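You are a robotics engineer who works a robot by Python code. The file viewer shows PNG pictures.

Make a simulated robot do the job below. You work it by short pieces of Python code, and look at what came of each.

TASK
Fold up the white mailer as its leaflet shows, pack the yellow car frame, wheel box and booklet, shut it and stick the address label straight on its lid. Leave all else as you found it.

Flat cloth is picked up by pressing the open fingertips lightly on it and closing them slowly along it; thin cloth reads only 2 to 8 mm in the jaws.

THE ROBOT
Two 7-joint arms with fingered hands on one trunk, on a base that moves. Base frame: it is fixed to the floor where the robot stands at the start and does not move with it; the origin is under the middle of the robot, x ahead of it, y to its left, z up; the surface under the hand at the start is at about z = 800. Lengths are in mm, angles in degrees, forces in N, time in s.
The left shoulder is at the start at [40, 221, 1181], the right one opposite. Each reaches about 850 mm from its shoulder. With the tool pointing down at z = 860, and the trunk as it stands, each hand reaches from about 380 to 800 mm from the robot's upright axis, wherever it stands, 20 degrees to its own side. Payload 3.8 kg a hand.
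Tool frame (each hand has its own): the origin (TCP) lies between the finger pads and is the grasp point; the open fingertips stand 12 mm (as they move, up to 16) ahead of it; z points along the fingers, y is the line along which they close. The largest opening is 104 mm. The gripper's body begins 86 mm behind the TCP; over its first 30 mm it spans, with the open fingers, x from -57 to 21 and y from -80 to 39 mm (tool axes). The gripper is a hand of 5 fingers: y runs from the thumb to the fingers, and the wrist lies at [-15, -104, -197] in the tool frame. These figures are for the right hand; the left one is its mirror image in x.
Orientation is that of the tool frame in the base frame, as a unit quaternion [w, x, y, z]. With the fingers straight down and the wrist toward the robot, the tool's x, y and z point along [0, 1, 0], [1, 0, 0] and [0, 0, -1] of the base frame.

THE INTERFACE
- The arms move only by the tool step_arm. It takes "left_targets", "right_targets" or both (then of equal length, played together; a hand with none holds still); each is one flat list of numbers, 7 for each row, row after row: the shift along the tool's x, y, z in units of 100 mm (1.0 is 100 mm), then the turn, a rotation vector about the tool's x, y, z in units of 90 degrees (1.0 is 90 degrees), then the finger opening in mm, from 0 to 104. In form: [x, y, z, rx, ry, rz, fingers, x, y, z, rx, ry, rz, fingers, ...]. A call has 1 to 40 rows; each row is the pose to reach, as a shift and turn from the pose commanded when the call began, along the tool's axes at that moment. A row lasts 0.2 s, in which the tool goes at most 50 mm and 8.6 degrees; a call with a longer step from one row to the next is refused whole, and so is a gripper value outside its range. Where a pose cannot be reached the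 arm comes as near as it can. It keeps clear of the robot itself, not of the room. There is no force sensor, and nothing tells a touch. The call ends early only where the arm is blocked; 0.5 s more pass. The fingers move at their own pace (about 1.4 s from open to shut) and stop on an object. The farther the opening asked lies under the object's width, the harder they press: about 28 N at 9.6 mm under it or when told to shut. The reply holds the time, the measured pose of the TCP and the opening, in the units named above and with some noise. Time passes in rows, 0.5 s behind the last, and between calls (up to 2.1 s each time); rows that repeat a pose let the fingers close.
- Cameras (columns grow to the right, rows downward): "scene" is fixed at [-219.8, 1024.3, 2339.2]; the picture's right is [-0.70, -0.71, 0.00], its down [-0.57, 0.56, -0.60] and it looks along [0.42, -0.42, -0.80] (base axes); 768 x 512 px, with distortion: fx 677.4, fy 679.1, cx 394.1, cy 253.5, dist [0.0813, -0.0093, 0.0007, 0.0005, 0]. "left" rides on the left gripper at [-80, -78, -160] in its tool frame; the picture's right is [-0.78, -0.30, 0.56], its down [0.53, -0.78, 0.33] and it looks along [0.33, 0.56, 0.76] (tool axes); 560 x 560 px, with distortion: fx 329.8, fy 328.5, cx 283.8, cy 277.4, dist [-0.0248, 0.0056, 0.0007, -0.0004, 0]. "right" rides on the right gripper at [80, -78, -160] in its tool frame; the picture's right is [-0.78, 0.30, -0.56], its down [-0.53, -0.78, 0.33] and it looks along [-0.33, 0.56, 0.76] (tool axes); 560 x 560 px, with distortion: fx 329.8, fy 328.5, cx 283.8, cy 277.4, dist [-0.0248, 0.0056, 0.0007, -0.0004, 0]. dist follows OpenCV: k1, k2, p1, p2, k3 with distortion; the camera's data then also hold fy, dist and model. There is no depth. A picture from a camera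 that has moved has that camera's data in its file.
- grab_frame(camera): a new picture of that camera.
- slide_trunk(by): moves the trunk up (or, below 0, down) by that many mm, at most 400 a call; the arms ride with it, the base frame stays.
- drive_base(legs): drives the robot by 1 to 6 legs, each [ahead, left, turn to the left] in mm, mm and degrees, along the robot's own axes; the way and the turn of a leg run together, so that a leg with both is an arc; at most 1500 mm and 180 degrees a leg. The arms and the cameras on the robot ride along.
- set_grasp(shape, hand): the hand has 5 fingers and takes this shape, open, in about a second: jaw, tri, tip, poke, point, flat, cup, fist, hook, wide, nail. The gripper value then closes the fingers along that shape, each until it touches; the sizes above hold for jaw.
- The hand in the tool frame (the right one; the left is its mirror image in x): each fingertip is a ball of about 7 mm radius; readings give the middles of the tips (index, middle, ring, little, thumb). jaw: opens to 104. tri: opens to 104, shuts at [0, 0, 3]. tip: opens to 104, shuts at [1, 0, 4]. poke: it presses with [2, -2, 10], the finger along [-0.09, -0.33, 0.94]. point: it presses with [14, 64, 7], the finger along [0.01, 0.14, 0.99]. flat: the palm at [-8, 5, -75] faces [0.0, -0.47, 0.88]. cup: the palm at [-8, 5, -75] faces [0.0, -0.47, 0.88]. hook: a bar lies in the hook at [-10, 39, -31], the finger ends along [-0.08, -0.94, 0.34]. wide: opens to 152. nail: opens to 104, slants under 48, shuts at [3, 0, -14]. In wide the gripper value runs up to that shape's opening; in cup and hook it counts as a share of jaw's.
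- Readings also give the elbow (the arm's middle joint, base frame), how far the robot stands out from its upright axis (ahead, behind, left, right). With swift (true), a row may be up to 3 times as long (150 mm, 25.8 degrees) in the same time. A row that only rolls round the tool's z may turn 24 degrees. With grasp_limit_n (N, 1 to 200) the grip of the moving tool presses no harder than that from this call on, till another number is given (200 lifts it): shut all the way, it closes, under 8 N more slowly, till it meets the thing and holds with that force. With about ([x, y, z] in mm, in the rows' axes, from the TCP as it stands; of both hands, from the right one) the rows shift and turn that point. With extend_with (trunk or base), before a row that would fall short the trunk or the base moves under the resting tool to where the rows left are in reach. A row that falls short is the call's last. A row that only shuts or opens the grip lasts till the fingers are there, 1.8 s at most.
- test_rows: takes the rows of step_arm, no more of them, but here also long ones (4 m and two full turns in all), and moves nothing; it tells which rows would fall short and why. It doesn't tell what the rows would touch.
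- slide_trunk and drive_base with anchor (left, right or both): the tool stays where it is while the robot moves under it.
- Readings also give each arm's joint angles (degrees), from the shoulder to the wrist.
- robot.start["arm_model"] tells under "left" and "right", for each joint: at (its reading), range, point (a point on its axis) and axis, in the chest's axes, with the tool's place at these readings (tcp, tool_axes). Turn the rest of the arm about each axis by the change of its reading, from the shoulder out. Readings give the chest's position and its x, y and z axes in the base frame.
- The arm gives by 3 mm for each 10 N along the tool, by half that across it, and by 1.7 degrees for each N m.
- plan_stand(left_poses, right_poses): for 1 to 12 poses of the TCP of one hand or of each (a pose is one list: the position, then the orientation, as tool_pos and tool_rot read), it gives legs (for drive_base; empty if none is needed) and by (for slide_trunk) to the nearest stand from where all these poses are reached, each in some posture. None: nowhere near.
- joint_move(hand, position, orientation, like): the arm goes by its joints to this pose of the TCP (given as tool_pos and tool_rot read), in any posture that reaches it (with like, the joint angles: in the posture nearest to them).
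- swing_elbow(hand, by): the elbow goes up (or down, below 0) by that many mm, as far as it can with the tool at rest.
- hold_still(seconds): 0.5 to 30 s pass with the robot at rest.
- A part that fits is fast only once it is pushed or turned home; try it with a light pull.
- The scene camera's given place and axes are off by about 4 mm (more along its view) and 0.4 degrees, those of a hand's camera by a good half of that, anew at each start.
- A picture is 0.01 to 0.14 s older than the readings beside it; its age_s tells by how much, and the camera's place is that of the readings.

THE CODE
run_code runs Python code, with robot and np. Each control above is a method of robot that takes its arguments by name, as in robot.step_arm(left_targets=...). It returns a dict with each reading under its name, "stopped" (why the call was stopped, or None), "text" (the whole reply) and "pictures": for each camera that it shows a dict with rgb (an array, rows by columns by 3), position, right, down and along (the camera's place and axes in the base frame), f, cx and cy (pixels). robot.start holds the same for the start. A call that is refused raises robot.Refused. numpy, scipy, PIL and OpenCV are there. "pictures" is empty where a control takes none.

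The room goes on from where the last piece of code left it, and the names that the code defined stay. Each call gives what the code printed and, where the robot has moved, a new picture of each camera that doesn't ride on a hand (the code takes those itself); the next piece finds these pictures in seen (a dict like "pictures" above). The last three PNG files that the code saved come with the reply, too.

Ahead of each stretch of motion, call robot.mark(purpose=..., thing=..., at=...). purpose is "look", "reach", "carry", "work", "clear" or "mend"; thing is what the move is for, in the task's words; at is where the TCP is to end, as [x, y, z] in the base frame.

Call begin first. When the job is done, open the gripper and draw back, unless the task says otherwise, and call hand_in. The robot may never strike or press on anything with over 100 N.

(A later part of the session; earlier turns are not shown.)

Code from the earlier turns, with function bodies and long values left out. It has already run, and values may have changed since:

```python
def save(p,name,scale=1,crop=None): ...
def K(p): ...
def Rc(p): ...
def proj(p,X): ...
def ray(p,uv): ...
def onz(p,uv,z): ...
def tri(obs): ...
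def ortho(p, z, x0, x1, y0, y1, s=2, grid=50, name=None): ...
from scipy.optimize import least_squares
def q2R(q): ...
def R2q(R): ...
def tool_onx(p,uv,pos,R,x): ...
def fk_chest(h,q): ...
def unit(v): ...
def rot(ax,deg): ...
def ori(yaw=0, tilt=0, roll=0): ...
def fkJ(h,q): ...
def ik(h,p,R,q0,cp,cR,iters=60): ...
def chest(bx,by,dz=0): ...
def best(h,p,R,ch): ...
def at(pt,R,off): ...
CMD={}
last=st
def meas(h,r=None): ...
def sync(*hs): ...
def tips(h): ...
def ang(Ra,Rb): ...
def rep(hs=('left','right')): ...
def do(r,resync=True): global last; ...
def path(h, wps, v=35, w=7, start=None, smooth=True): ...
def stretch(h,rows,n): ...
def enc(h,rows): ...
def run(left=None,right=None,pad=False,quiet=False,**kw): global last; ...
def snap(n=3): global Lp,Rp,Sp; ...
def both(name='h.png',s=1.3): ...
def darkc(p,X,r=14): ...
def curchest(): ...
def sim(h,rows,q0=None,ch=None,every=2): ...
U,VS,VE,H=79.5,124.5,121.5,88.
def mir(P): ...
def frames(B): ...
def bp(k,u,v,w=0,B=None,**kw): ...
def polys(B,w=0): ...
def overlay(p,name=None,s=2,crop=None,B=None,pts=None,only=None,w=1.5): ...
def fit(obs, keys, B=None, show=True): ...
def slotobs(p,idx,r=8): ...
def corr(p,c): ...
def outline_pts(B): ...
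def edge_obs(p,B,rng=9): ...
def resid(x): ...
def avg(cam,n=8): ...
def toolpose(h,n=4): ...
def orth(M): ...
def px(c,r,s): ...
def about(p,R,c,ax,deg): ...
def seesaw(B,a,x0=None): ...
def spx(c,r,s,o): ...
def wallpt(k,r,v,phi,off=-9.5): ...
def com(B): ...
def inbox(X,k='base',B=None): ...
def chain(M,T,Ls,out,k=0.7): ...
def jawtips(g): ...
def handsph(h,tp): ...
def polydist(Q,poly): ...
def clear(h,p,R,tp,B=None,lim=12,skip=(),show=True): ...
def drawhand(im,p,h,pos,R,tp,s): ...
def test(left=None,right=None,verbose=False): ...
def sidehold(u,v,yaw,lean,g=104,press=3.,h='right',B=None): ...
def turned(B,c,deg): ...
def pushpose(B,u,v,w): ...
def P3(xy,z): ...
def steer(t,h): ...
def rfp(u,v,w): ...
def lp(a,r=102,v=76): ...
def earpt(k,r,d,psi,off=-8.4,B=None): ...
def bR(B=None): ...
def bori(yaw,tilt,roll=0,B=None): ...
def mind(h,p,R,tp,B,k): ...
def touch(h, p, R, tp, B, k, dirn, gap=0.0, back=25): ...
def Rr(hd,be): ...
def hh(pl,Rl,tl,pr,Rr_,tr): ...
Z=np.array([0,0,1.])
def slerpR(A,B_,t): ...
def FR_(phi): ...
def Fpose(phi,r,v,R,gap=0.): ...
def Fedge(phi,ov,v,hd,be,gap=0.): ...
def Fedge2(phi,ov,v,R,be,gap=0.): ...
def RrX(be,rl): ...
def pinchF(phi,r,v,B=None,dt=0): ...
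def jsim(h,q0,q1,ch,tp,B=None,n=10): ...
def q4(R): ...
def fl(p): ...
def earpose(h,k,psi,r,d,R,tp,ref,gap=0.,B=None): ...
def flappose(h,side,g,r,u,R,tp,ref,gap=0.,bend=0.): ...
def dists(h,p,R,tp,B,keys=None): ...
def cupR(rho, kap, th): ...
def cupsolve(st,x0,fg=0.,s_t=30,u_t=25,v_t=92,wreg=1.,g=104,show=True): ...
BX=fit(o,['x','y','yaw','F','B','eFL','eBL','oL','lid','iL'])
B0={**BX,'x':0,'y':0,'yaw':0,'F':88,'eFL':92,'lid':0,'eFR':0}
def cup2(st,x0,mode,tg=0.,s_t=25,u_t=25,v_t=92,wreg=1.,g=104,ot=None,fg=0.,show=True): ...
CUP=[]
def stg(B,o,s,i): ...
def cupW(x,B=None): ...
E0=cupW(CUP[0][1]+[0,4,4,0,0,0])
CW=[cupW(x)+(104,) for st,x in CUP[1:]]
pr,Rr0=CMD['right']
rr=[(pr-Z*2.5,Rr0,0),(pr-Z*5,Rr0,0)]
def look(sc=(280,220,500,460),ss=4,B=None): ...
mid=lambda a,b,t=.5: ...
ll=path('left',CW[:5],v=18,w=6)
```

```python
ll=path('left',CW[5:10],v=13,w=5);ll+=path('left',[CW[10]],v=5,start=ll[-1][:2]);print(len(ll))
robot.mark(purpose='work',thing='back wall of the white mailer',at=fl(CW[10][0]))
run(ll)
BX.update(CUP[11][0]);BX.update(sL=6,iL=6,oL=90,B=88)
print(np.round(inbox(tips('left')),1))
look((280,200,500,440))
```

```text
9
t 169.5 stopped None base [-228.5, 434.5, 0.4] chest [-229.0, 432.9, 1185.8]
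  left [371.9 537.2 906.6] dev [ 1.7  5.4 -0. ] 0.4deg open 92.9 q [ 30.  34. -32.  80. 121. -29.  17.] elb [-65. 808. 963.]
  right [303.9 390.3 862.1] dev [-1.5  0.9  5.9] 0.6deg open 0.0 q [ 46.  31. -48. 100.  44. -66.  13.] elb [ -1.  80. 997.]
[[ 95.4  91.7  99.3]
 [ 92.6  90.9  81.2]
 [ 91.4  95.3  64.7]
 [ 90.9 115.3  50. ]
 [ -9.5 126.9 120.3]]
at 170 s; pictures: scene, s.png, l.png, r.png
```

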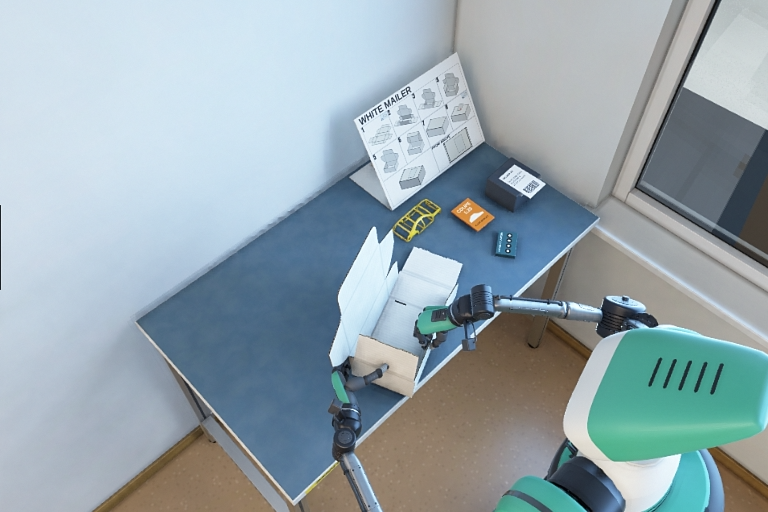

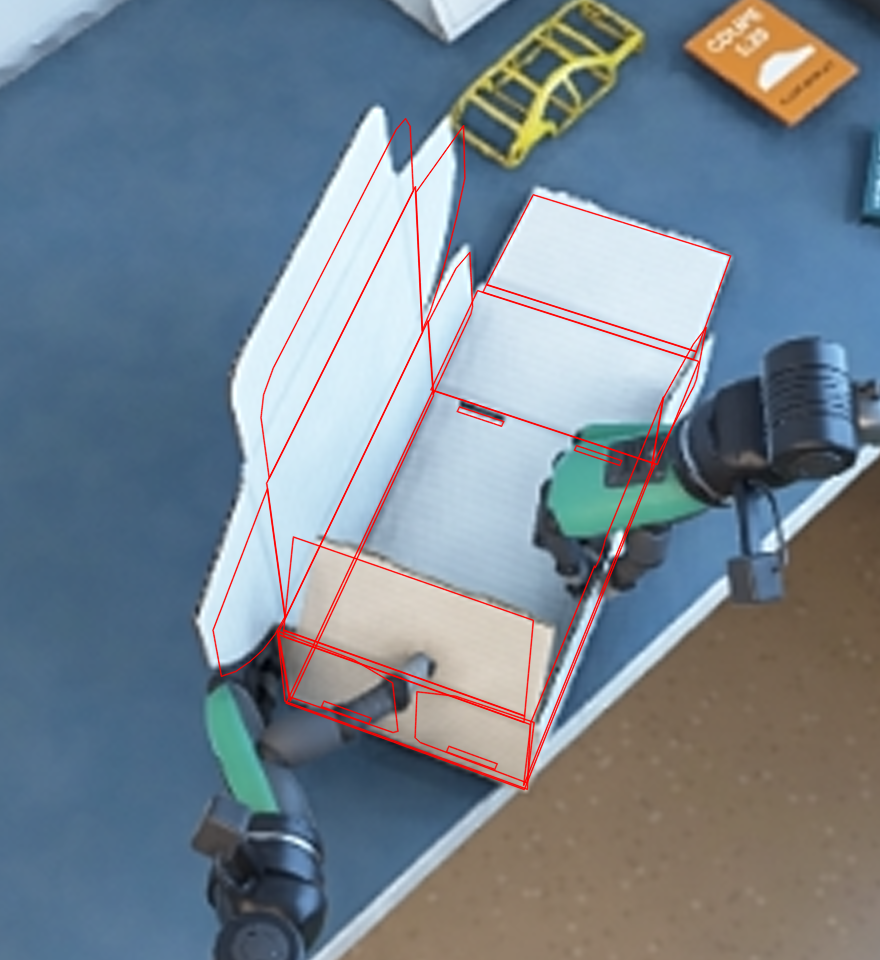

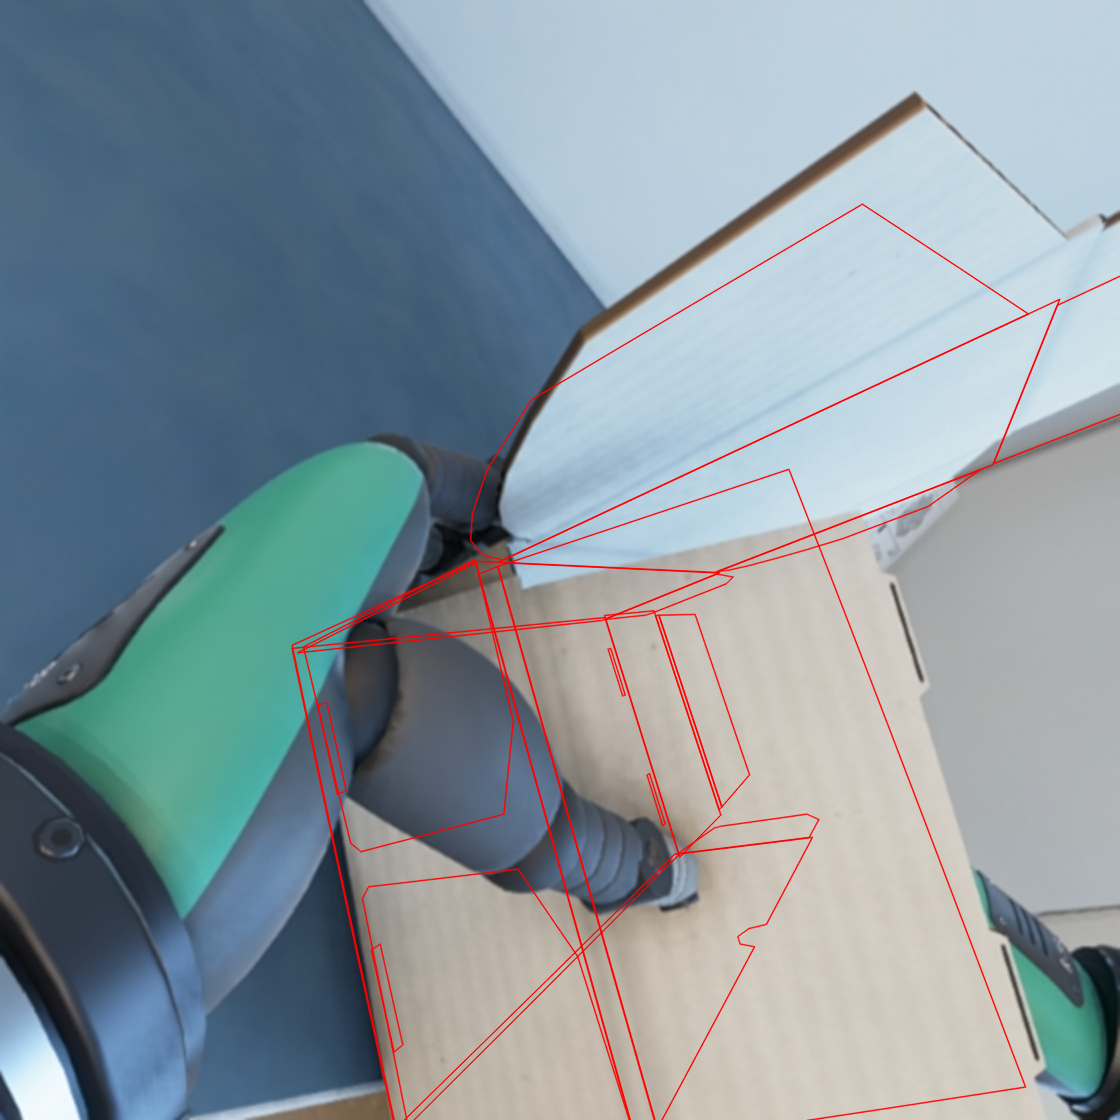

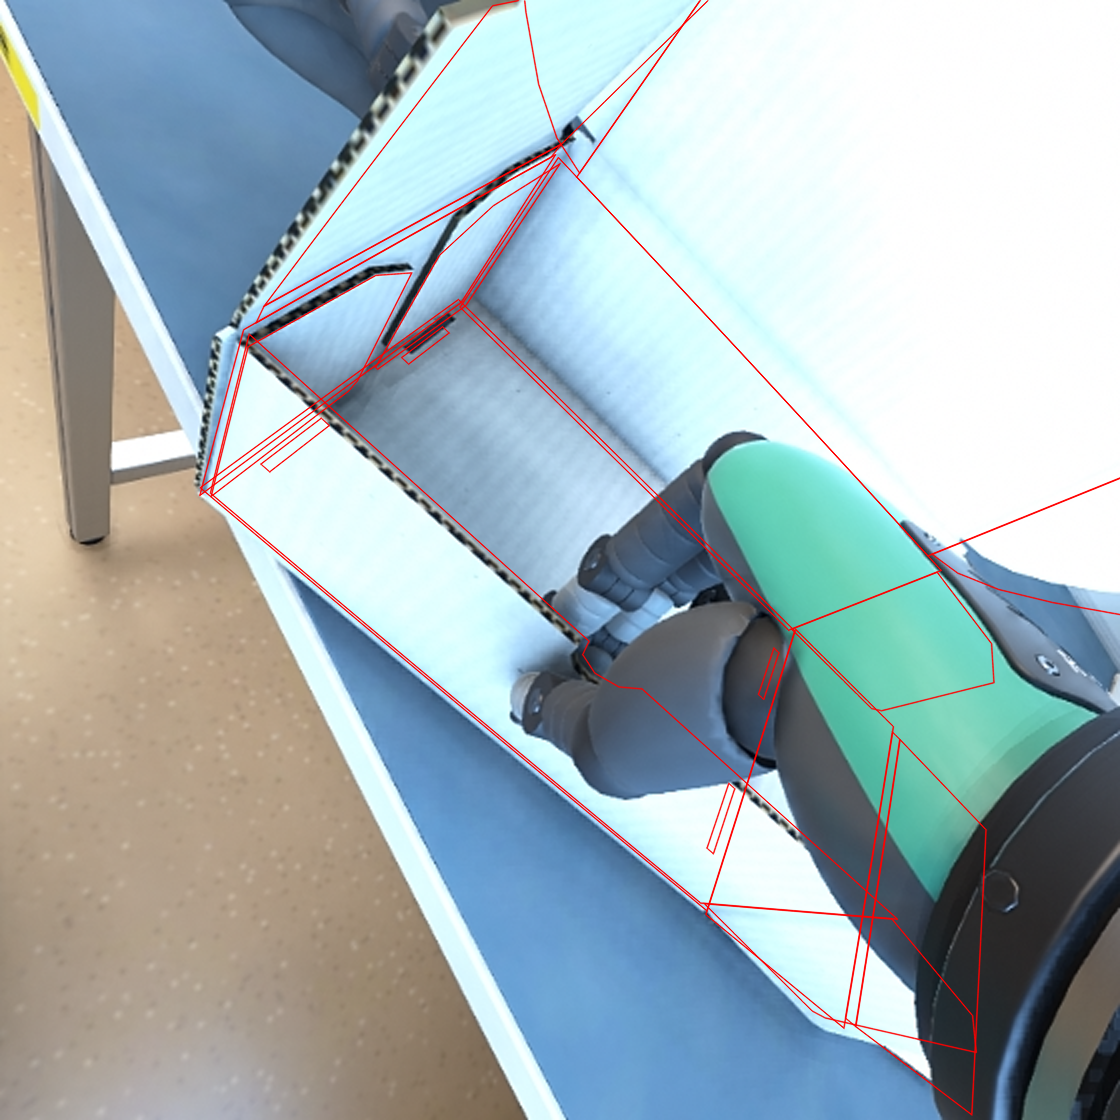

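```python
o=[(Rp,'F',(-167.5,121.5,0),px(240,340,2)),(Rp,'F',(-80.5,121.5,-1),px(200,490,2)),(Rp,'B',(167.5,121.5,1),px(573,122,2)),(Rp,'eFL',(-161.5,171,0),px(378,268,2)),(Rp,'eBL',(148.5,195.5,0),px(460,213,2)),(Rp,'eBL',(85.5,195.5,0),px(387,343,2)),(Rp,'base',(42,116.7,1.4),px(430,333,2)),(Rp,'oL',(-81,212.5,0),px(220,333,2)),(Rp,'iL',(-74,305,0),px(438,16,2)),
(Lp,'iL',(74,305,-1.4),px(862,513,2)),(Lp,'oL',(81,212.5,-1.4),px(500,585,2)),(Lp,'dL',(289.5,190.5,1.4),px(922,104,2)),(Lp,'dL',(235.5,190.5,1.4),px(585,338,2)),(Lp,'lid',(322.5,111.5,1.4),px(1100,216,2)),(Lp,'B',(167.5,121.5,0),px(510,543,2)),
(Sp,'base',(42,-116.7,1.4),spx(482,409,4,(280,200))),(Sp,'iR',(-74,-305,1.4),spx(732,254,4,(280,200))),(Sp,'iR',(74,-305,1.4),spx(536,187,4,(280,200))),(Sp,'iL',(74,305,0),spx(316,538,4,(280,200))),(Sp,'iL',(-74,305,0),spx(556,623,4,(280,200))),
(Sp,'dL',(289.5,190.5,0),spx(196,620,4,(280,200))),(Sp,'dR',(289.5,-190.5,0),spx(449,117,4,(280,200))),(Sp,'oL',(-81,124.5,-1),spx(527,790,4,(280,200)))]
B1=fit(o,['x','y','z','yaw','pitch','roll','F','B','eFL','eBL','oL','lid','iL','sL','dL'])
overlay(Lp,'l.png',2,None,B1);overlay(Sp,'s.png',4,(280,200,500,440),B1)
print(clear('left',*meas('left'),np.array(last['left_fingertips'])*[-1,1,1],B1,show=False));print(last['left_fingertips'])
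print([bp('base',u,v,0,B=B1).round(1) for u in (-79.5,79.5) for v in (-124,124)])
```

```text
{'x': 377.5, 'y': 416.3, 'z': 808.4, 'yaw': 24.1, 'pitch': -4.0, 'roll': -0.3, 'F': 92.9, 'B': 81.0, 'eFL': 91.2, 'eBL': 90.5, 'oL': 90.1, 'lid': 0.2, 'iL': 1.4, 'sL': 11.7, 'dL': 1.6} res [ 0.2 -2.   0.2  4.7  2.1  3.9 -3.1  3.2 -1.   2.  -1.6  0.6  0.5  0.8 -4.8  3.   0.5 -0.2 -3.6 -3.8  4.4 -4.8  4.3 -3.7 -2.2  2.  -1.5  1.7 -2.3 -3.3  0.5
 -0.1  0.6 -0.1  0.3 -0.9  0.2 -1.   0.5  1.  -0.1 -1.2 -0.7 -2.3  0.5  0.7]
{'B': ('middle3', 1), 'lid': ('index3', 3), 'eBL': ('little3', 3), 'dL': ('index2', 9), 'oL': ('little3', 8), 'sL': ('thumb3', 10), 'iL': ('thumb3', -1)}
[[-7.3, 57.2, 2.7], [10.9, 59.0, 4.3], [27.5, 60.3, 0.6], [43.4, 57.1, -18.2], [-2.4, -55.3, 2.3]]
[array([355.7, 270.7, 803.4]), array([254.4, 497. , 802.2]), array([500.5, 335.5, 814.6]), array([399.2, 561.9, 813.4])]
at 170 s; pictures: l.png, s.png
```

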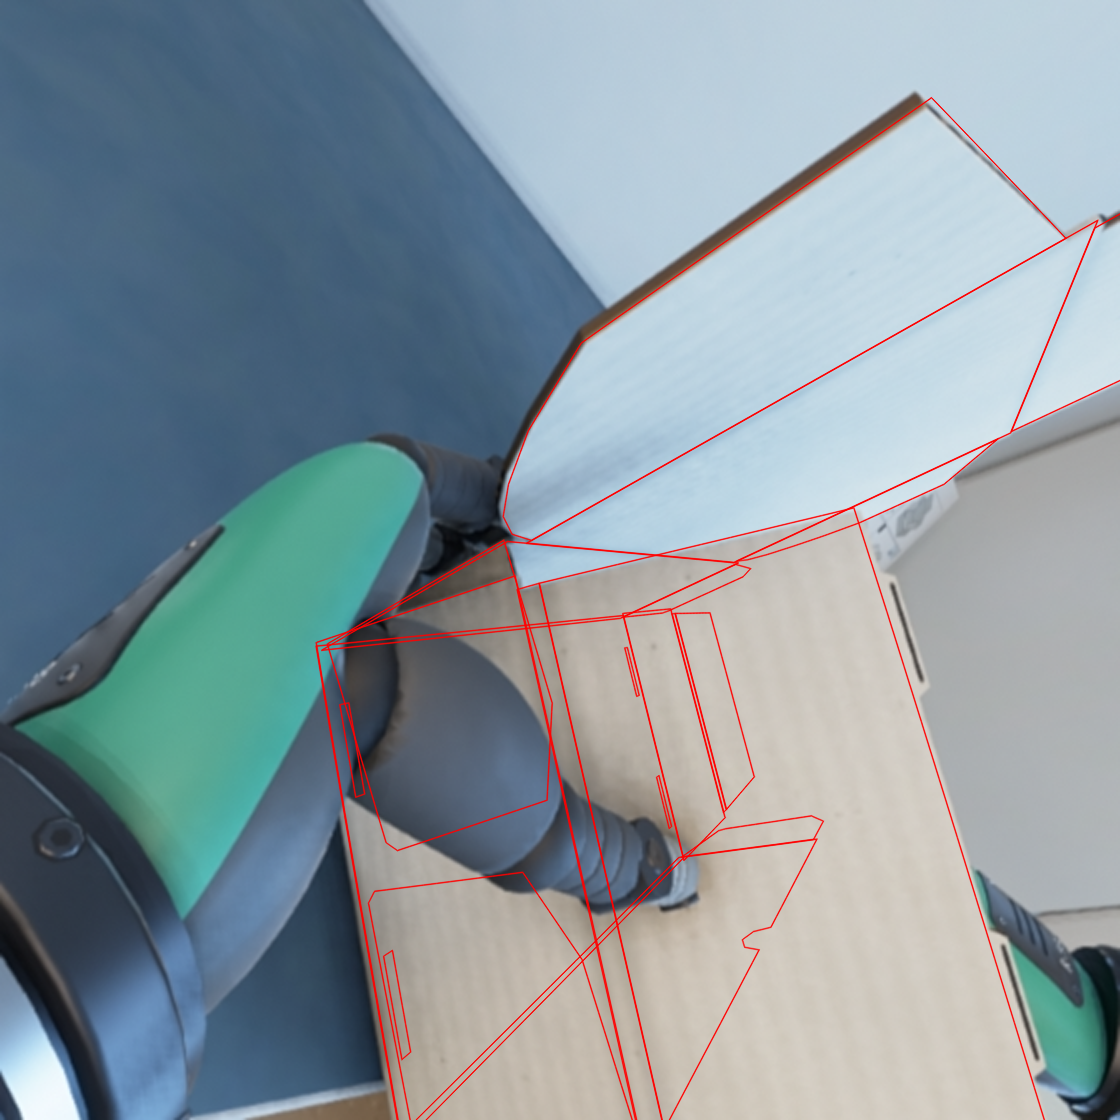

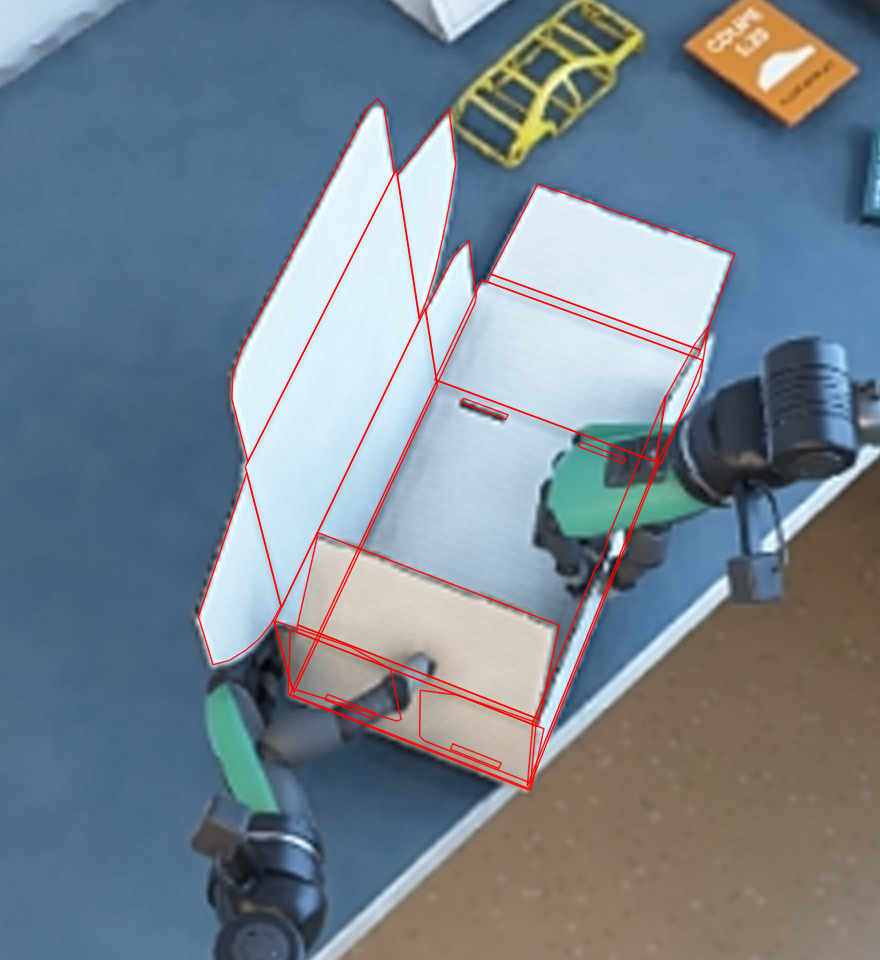

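```python
def cup3(x0,tv,tw,B,g=104,ot=(14,12,0),fg=-2.,dm=2.,lm=-1.):
    tp=np.array(jawtips(g));tp[4,1]+=2;tl=tp*[-1,1,1];S,N=handsph('left',tp);th=np.char.startswith(N,'thumb')|(N=='thenar');fi=np.array([n[:-1] in('index','middle','ring','little') for n in N]);f23=fi&np.array([n[-1]!='1' for n in N])
    KS2=['B','lid','dL','eBL','oL']
    def res(x,out=False):
        p=x[:3];R=cupR(*x[3:6]);X,S,N,D,Q=dists('left',p,R,tp,B,KS2);r=[]
        for k in KS2:
            m=np.full(len(N),3.)
            if k=='B': m[fi]=fg
            if k in('oL','eBL'): m[fi]=lm;m[th]=1
            if k=='lid': m[fi]=1
            if k=='dL': m[:]=dm
            r.append(3*(m-D[k]).clip(0).max())
        i=np.where(f23)[0][D['B'][f23].argmin()];tt=p+R@tl[4]
        r+=[2*(D['B'][i]-fg),.35*(tt[1]-tv),1.5*(tt[2]-801.3-tw),3*max(0,Q['B'][i][2]+4),max(0,Q['B'][i][1]-116),.3*max(0,48-(Q['B'][i][0]-U))]+list(.12*(x[3:]-np.array(ot)))
        if out: print('x',x.round(),'thumb',(tt-[0,0,801.3]).round(),'finger',N[i],'r%.0f v%.0f d%.1f'%(Q['B'][i][0]-U,Q['B'][i][1],D['B'][i]),{k:(str(N[D[k].argmin()]),round(D[k].min())) for k in KS2 if D[k].min()<8 and k!='B'},'cost %.0f'%np.sum(np.square(r)))
        return np.array(r)
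    r=least_squares(res,x0,x_scale=[5,5,5,3,3,3],max_nfev=80);res(r.x,True);return r.x,r.cost
Bs={**B0,'B':89,'oL':90,'eBL':90}
for g in (104,84):
  for tw in (120,100):
    print(g,tw)
    for ot in ((14,18,0),(18,5,5),(22,0,12),(20,10,-8)):
        cup3(np.array([38 if g>90 else 48,98,801+tw-22,*ot],float),88,tw,Bs,g=g,ot=ot)
```

```text
104 120
x [ 42.  95. 904.  17.  15.   0.] thumb [-12. 106. 120.] finger little3 r45 v102 d-1.2 {'lid': ('index3', 8), 'dL': ('palm', 2), 'eBL': ('little2', -1), 'oL': ('little2', -1)} cost 46
x [ 48.  95. 900.  23.   7.   8.] thumb [ -5.  96. 120.] finger little3 r40 v117 d-1.0 {'dL': ('palm', 2), 'eBL': ('little3', -1), 'oL': ('little3', -1)} cost 21
x [ 45.  99. 898.  25.  -2.  12.] thumb [ -7.  89. 120.] finger ring3 r47 v110 d-1.7 {'dL': ('index1', 2), 'eBL': ('ring3', -1), 'oL': ('little3', -1)} cost 2
x [ 50.  83. 904.  17.   9.  -5.] thumb [ -5.  90. 120.] finger little2 r42 v122 d-0.1 {'dL': ('palm', 2), 'eBL': ('little2', 0), 'oL': ('little1', -2)} cost 62
104 100
x [ 38.  87. 887.  15.  18.   5.] thumb [-16. 101. 100.] finger ring3 r44 v75 d-1.3 {'lid': ('index1', 6), 'dL': ('palm', 2), 'eBL': ('little2', 0), 'oL': ('little2', -1)} cost 25
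x [ 41.  92. 887.  15.   6.   7.] thumb [-15.  94. 100.] finger little3 r33 v118 d-0.7 {'lid': ('index2', 8), 'dL': ('index1', 2), 'eBL': ('little3', -1), 'oL': ('little2', -2)} cost 37
x [ 38.  98. 886.  17.  -2.  14.] thumb [-17.  90. 100.] finger ring3 r42 v110 d-1.8 {'lid': ('index2', 8), 'dL': ('index1', 2), 'eBL': ('ring3', -1), 'oL': ('ring3', -1)} cost 4
x [ 34.  94. 884.  18.   7.  -5.] thumb [-21. 100. 100.] finger ring3 r39 v83 d-6.7 {'eBL': ('little2', -8), 'oL': ('little2', -8)} cost 1273
84 120
x [ 52.  93. 905.  20.  18.   2.] thumb [  9. 104. 120.] finger ring3 r60 v82 d-1.2 {'lid': ('index3', 7), 'dL': ('palm', 2), 'eBL': ('little2', -1), 'oL': ('little2', -1)} cost 36
x [ 53.  98. 906.  19.   4.   7.] thumb [  8.  97. 119.] finger little3 r50 v120 d-1.1 {'dL': ('palm', 1), 'eBL': ('little3', -1), 'oL': ('little3', -2)} cost 53
x [ 59.  98. 905.  21.  -7.   8.] thumb [ 16.  87. 120.] finger little3 r48 v122 d0.1 {'dL': ('index1', 2), 'eBL': ('little3', 0), 'oL': ('little3', -2)} cost 62
x [ 57.  86. 909.  13.   4.  -6.] thumb [ 11.  88. 119.] finger little2 r51 v122 d-0.1 {'dL': ('palm', 2), 'eBL': ('little2', 0), 'oL': ('little1', -2)} cost 65
84 100
x [ 48.  89. 891.  13.  16.  -3.] thumb [  3. 100. 100.] finger little2 r34 v119 d-1.0 {'lid': ('index3', 5), 'eBL': ('little1', -1), 'oL': ('little1', -3)} cost 73
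x [ 49.  94. 890.  15.   5.   9.] thumb [  3.  93. 100.] finger little3 r38 v121 d-0.1 {'dL': ('index1', 4), 'eBL': ('little2', 0), 'oL': ('little2', -2)} cost 60
x [ 51.  94. 891.  13.  -2.   9.] thumb [  5.  88. 100.] finger little3 r40 v121 d0.1 {'dL': ('index1', 2), 'eBL': ('little3', 0), 'oL': ('little3', -2)} cost 59
x [ 46.  83. 896.   6.  14.  -3.] thumb [  0.  92. 100.] finger little2 r43 v119 d0.9 {'lid': ('index3', 4), 'dL': ('palm', 2), 'eBL': ('little1', -1), 'oL': ('little1', -2)} cost 65
at 170 s; pictures: none, as the robot has not moved
```

```python
xa,_=cup3(np.array([43,98,900,22,2,11.]),93,120,Bs,ot=(22,3,11))
xb,_=cup3(np.array([38,97,887,16,2,13.]),94,100,Bs,ot=(16,3,13))
x0=CUP[11][1]
for t in (.25,.5,.75):
    x=x0*(1-t)+xa*t;print(clear('left',x[:3],cupR(*x[3:]),jawtips(104),Bs,show=False,lim=6,skip=('iL','sL','table')))
ll=path('left',[cupW(xa),cupW(xa*.55+xb*.45)],v=7,w=4.5);print(len(ll))
if test(ll):
    robot.mark(purpose='work',thing='left inner wall of the white mailer',at=fl(ll[-1][0]))
    run(ll)
    BX.update(sL=45,iL=20,oL=90,B=88)
    print(np.round(inbox(tips('left')),1))
    look((280,200,500,440))
```

```text
x [ 50.  92. 903.  19.   0.  -0.] thumb [ -5.  90. 120.] finger little3 r42 v121 d-0.1 {'dL': ('index1', 2), 'eBL': ('little2', 0), 'oL': ('little2', -2)} cost 51
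x [ 40.  94. 890.  12.   3.   3.] thumb [-16.  94. 100.] finger little3 r36 v119 d-0.3 {'lid': ('index2', 7), 'dL': ('index1', 1), 'eBL': ('little3', 0), 'oL': ('little3', -1)} cost 41
{'B': ('little3', 0), 'eBL': ('little3', 1), 'dL': ('index1', 2), 'oL': ('little3', 1)}
{'B': ('little3', 1), 'eBL': ('little3', 1), 'dL': ('index1', 2), 'oL': ('little2', 1)}
{'B': ('little3', 1), 'eBL': ('little3', 1), 'dL': ('index1', 2), 'oL': ('little2', 0)}
6
left 6 rows: every row is in reach
t 173.7 stopped None base [-228.4, 434.5, 0.4] chest [-227.7, 432.0, 1184.7]
  left [386.1 523.2 897.6] dev [3.3 2.1 0.6] 0.4deg open 92.2 q [ 48.  47. -70.  90. 118.  12.  45.] elb [ -35.  851. 1027.]
  right [305.8 390.1 863.1] dev [0.4 0.7 6.9] 0.6deg open 0.0 q [ 46.  31. -48. 100.  44. -66.  13.] elb [ -1.  80. 997.]
[[107.5  89.4  86. ]
 [102.7  88.7  69.5]
 [ 99.4  94.2  54. ]
 [ 88.  111.3  43.3]
 [ -4.3  92.8 116.2]]
at 174 s; pictures: scene, s.png, l.png, r.png
```

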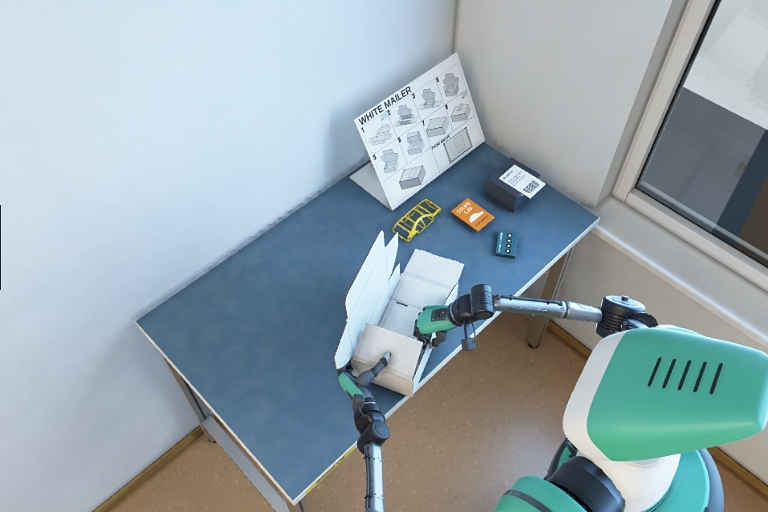

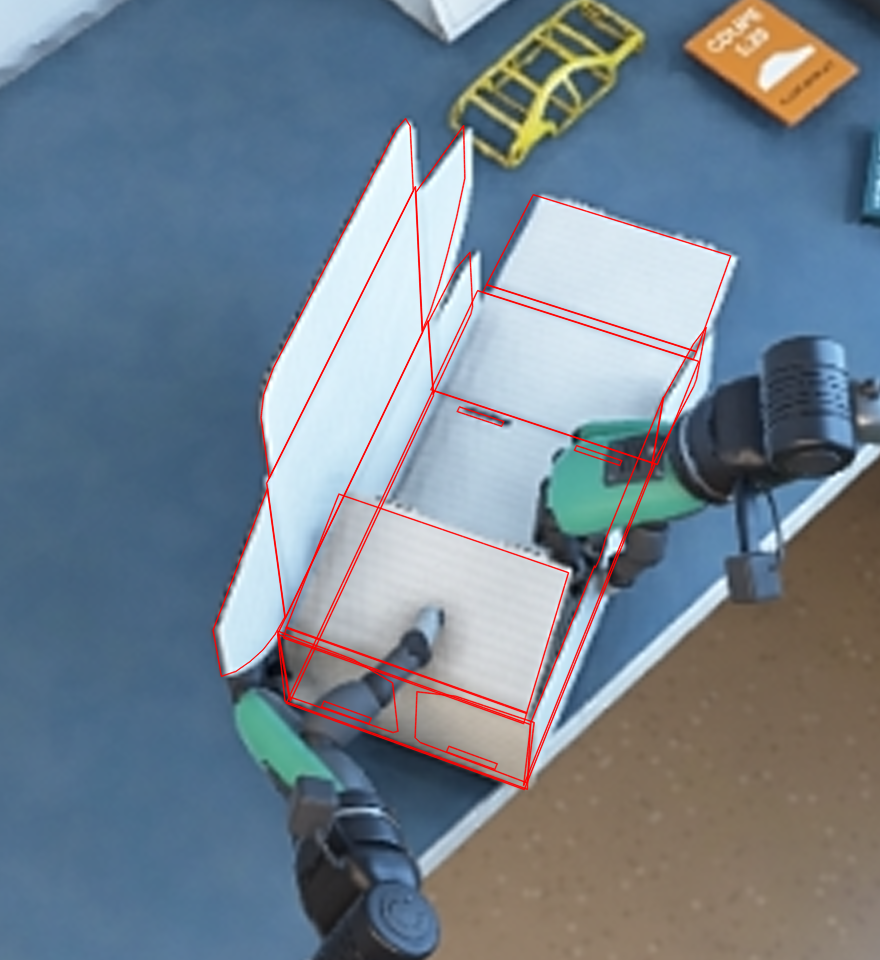

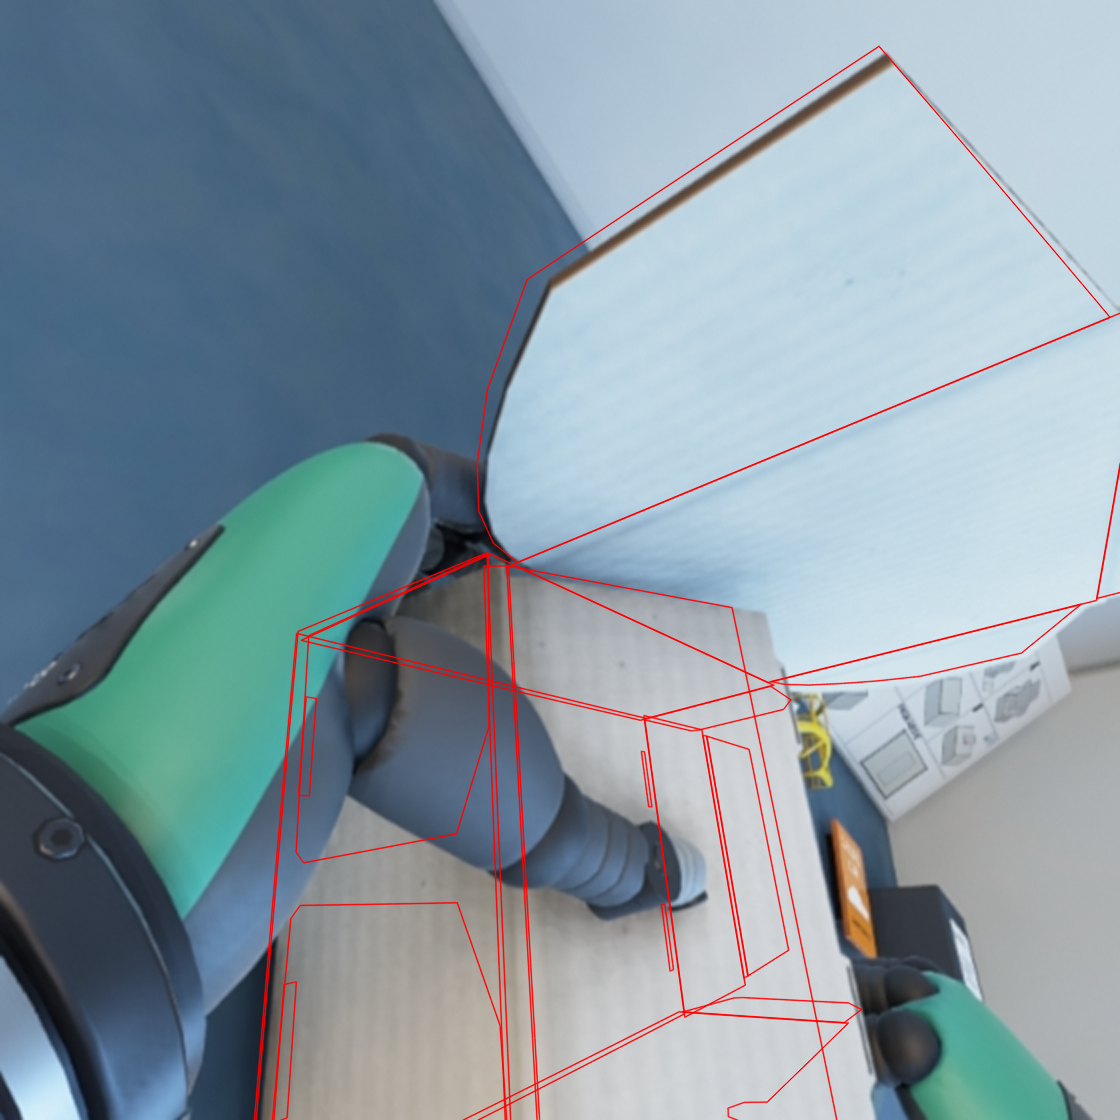

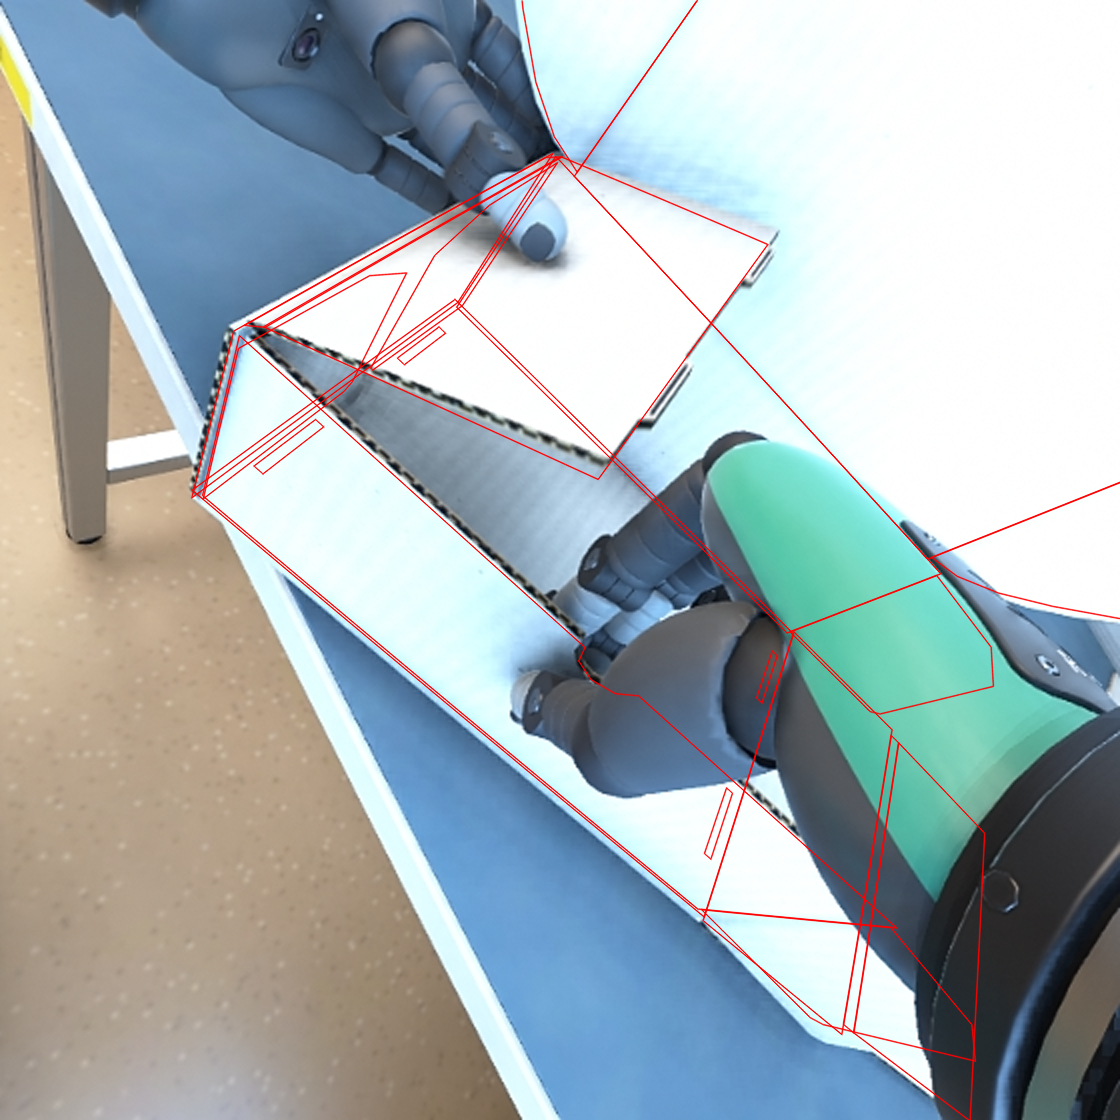

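```python
xb=np.array([41,94,887,12,3,5.])
print(clear('left',xb[:3],cupR(*xb[3:]),jawtips(104),{**Bs,'sL':65,'iL':30},show=False,lim=6))
ll=path('left',[cupW(xb)],v=3.5,w=2.5);print(len(ll))
if test(ll):
    run(ll)
    BX.update(sL=60,iL=30,oL=90,B=89)
    print(np.round(inbox(tips('left')),1))
    look((280,200,500,440))
```

```text
{'B': ('little3', 0), 'eBL': ('little3', 1), 'dL': ('index1', 3), 'oL': ('little3', -1), 'sL': ('thumb2', 1), 'iL': ('thumb3', 0)}
4
left 4 rows: every row is in reach
t 177.5 stopped None base [-228.5, 434.5, 0.4] chest [-228.2, 431.8, 1184.5]
  left [383.1 521.4 890.6] dev [4.5 1.2 3.6] 0.3deg open 90.6 q [ 49.  47. -72.  89. 116.  11.  42.] elb [ -37.  852. 1027.]
  right [305.4 389.6 863. ] dev [-0.   0.2  6.8] 0.6deg open 0.0 q [ 46.  31. -48. 100.  44. -66.  13.] elb [ -1.  80. 997.]
[[104.5  87.9  82.8]
 [100.7  89.5  65.8]
 [ 98.8  94.9  50.7]
 [ 85.1 110.   41.2]
 [ -5.9  92.9 100.7]]
at 178 s; pictures: scene, s.png, l.png, r.png
```

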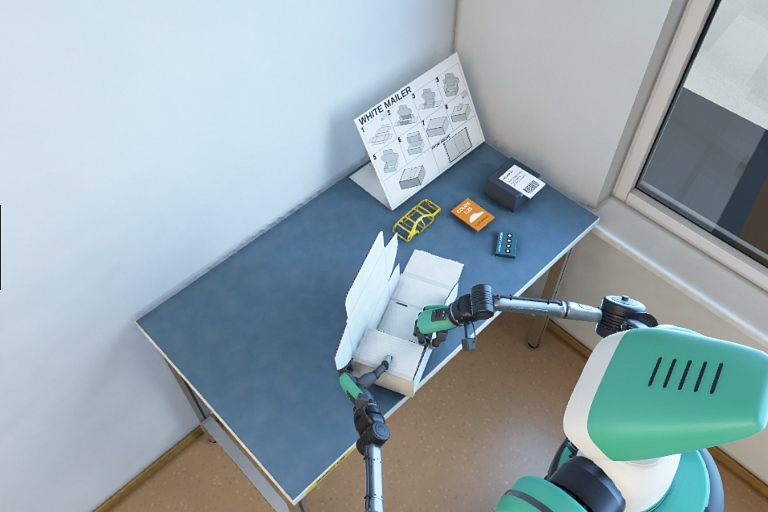

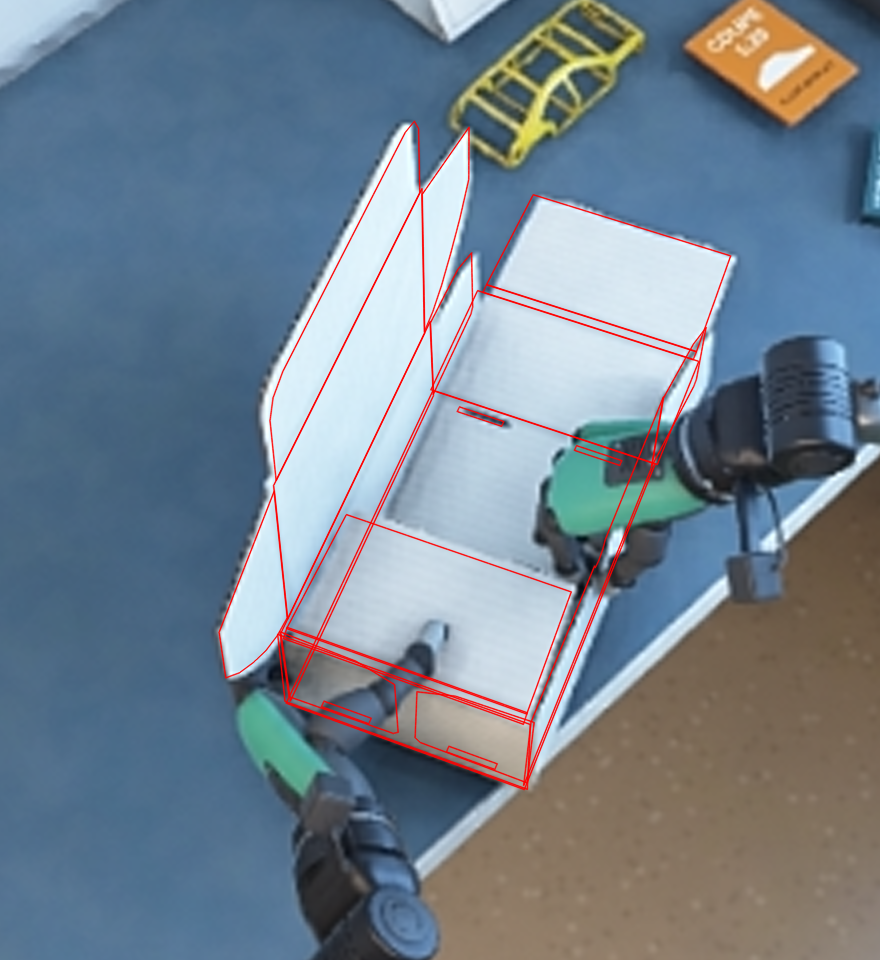

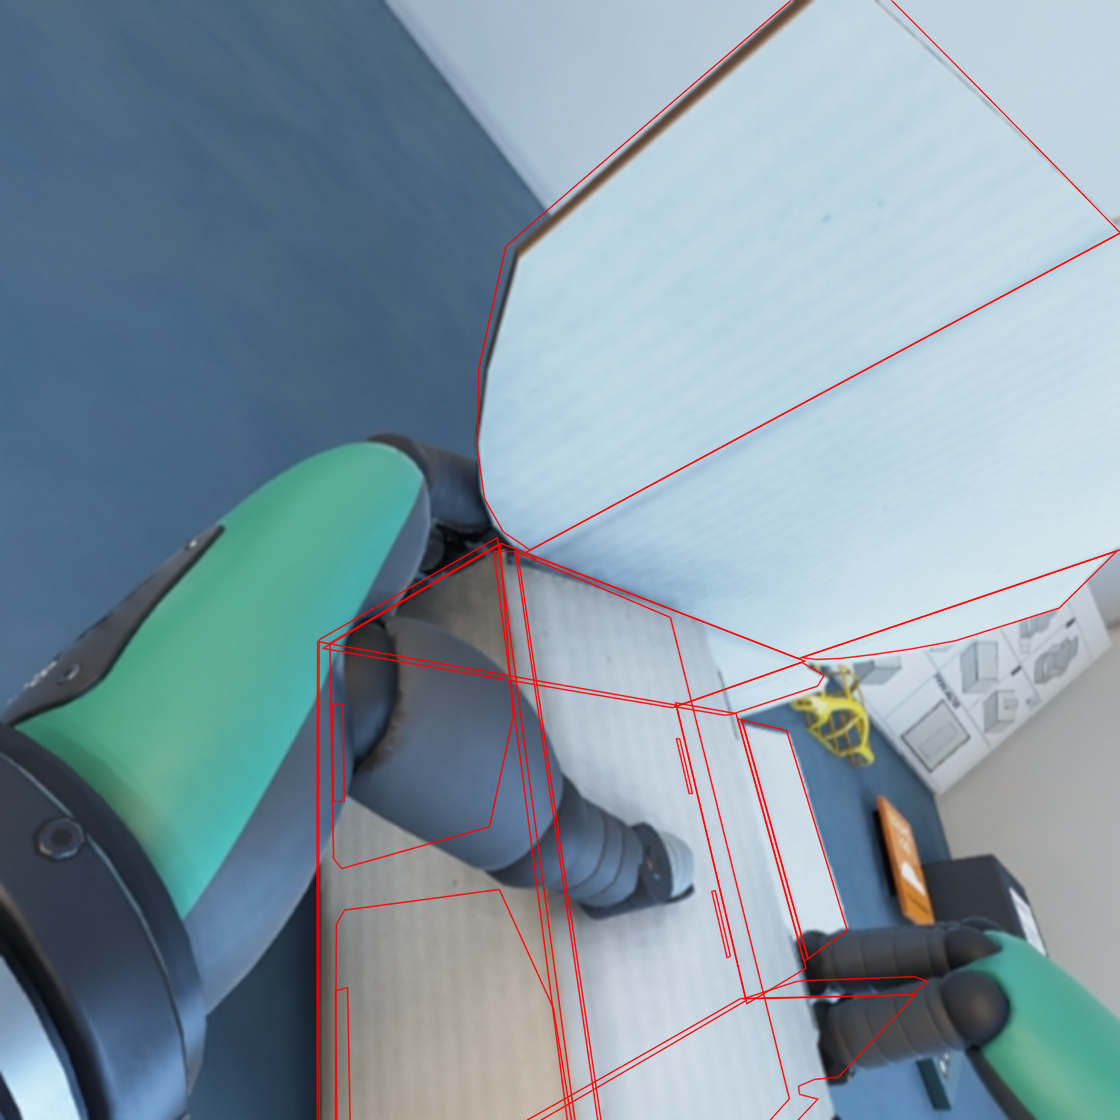

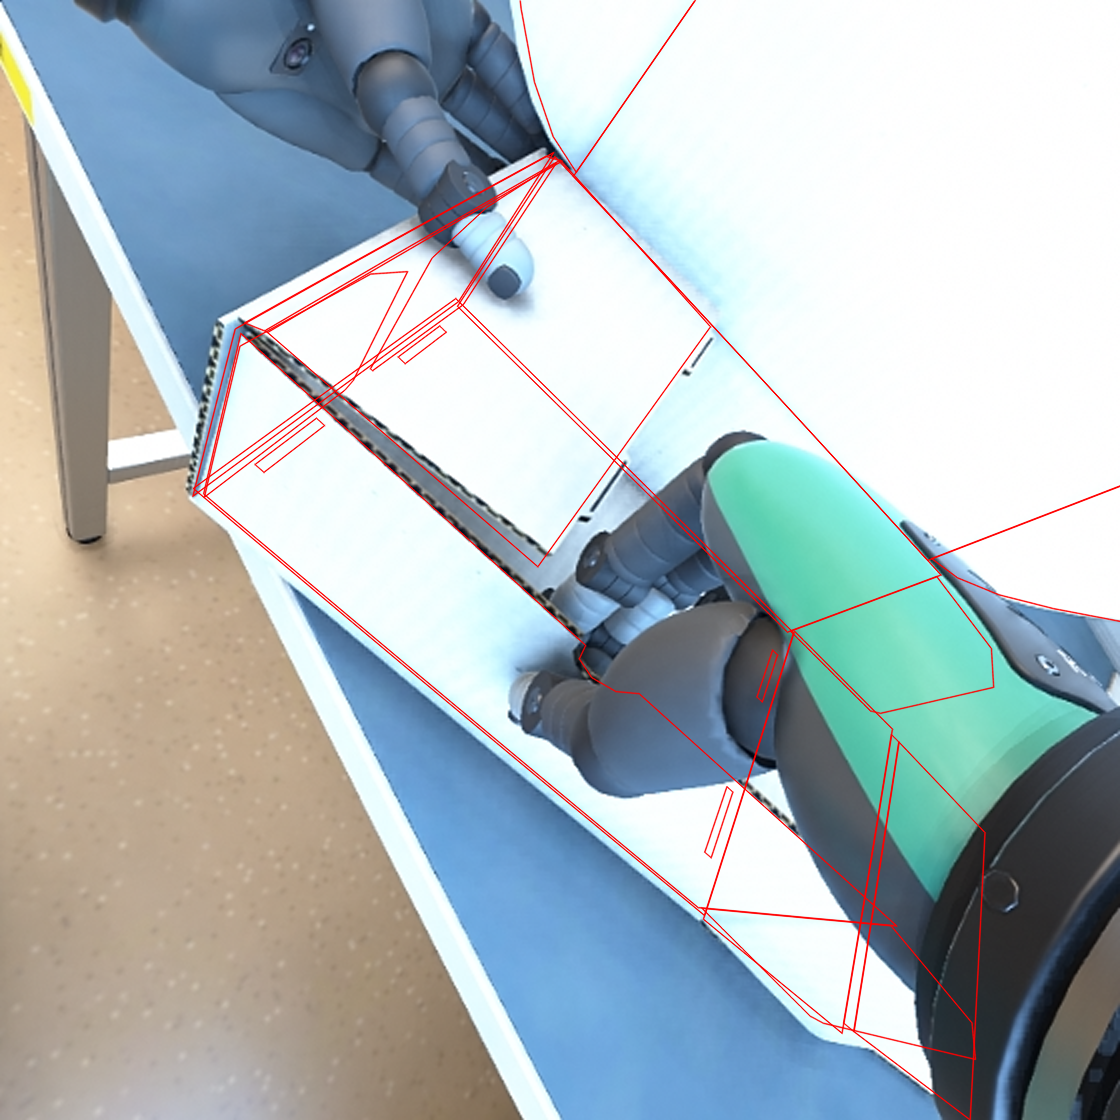

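```python
o=[(Rp,'F',(-167.5,121.5,0),px(236,333,2)),(Rp,'oL',(-81,124.5,0),px(191,494,2)),(Rp,'oL',(-81,212.5,0),px(220,321,2)),(Rp,'iL',(-74,305,0),px(548,556,2)),(Rp,'iL',(74,305,-1),px(716,326,2)),(Rp,'oL',(81,212.5,-1),px(545,148,2)),
(Lp,'iL',(74,305,-1.4),px(704,626,2)),(Lp,'dL',(235.5,190.5,1.4),px(521,255,2)),(Lp,'B',(167.5,-121.5,1),px(822,660,2)),(Lp,'base',(79.5,-124.5,1.4),px(738,717,2)),
(Sp,'base',(42,-116.7,1.4),spx(486,417,4,(280,200))),(Sp,'iR',(-74,-305,1.4),spx(736,257,4,(280,200))),(Sp,'iR',(74,-305,1.4),spx(537,195,4,(280,200))),(Sp,'dL',(289.5,190.5,0),spx(216,632,4,(280,200)))]
BX=fit(o,['x','y','yaw','F','B','oL','sL','iL']);ud=bR()[:,0];vd=bR()[:,1]
print(np.round(inbox(tips('left')),1));print(np.round(inbox(tips('right')),1))
def innerpose(h,side,gam,s,u,R,tp,ref,gap=0.,B=None):
    sv=1 if side=='L' else -1;B={**(B or BX),'o'+side:89.5,'s'+side:min(90,70+gam*.7)};B['i'+side]=90+gam-B['s'+side];k='i'+side;n=frames(B)[k][0][:,2]
    tpl=np.array(tp,float)*([-1,1,1] if h=='left' else 1)
    p=at(bp(k,u,sv*(219.5+s),-8.4,B=B),R,tpl[ref]);p,nm,x=touch(h,p,R,tp,B,k,n,gap);return p,R,nm,x,B
J0=jawtips(1);IP=[]
for gam,s in ((-4,52),(8,54),(20,55),(32,56),(45,57),(57,58),(68,58),(78,58),(85,58),(90,58)):
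    p,R,nm,x,B=innerpose('right','L',gam,s,-12,bori(12,0,max(0,gam)*.29),J0,0);IP.append((p,R,1))
    print(gam,nm,x.round(),clear('right',p,R,J0,B,show=False,skip=('iL',)),hh(*meas('left'),jawtips(100),p,R,J0))
```

```text
{'x': 376.6, 'y': 412.9, 'yaw': 22.6, 'F': 89.2, 'B': 88.0, 'oL': 88.0, 'sL': 85.2, 'iL': 0.7} res [  1.6   2.9  -1.6   1.6  -1.   -0.5  -2.9   2.4   5.5  -2.8   2.9   2.2  -3.9  -3.6   2.2  -1.   -5.5   5.9 -27.7   0.3   1.7  -0.5   2.9   0.7   3.6  -0.2
  -0.5  -2.8]
[[106.8  93.7  82.8]
 [103.   95.3  65.8]
 [100.9 100.6  50.7]
 [ 86.9 115.3  41.2]
 [ -3.7  95.9 100.7]]
[[-70.8  13.5  57.5]
 [-68.6  -3.6  57.2]
 [-69.5 -20.6  62.9]
 [-63.9 -35.6  73. ]
 [-82.7   4.7  58.3]]
-4 middle3 [ -8.  51. 105.] {} (12, 'thumb3', 'index3')
8 index3 [-12.  64.  91.] {} (14, 'thumb3', 'index2')
20 index3 [-12.  64.  78.] {} (16, 'thumb3', 'index2')
32 index3 [-12.  66.  66.] {} (17, 'thumb3', 'index2')
45 index3 [-12.  72.  54.] {} (17, 'thumb3', 'index1')
57 index3 [-12.  79.  44.] {} (15, 'thumb3', 'index1')
68 index3 [-12.  88.  38.] {} (13, 'thumb3', 'index1')
78 index3 [-12.  98.  33.] {} (10, 'thumb3', 'index1')
85 index3 [-12. 104.  31.] {'eFL': ('index3', 9), 'eBL': ('index2', 11)} (7, 'thumb3', 'palm')
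90 index3 [-12. 109.  30.] {'base': ('ring3', 11), 'eFL': ('index3', 4), 'eBL': ('index2', 6), 'oL': ('index3', 7)} (4, 'thumb3', 'palm')
at 178 s; pictures: none, as the robot has not moved
```

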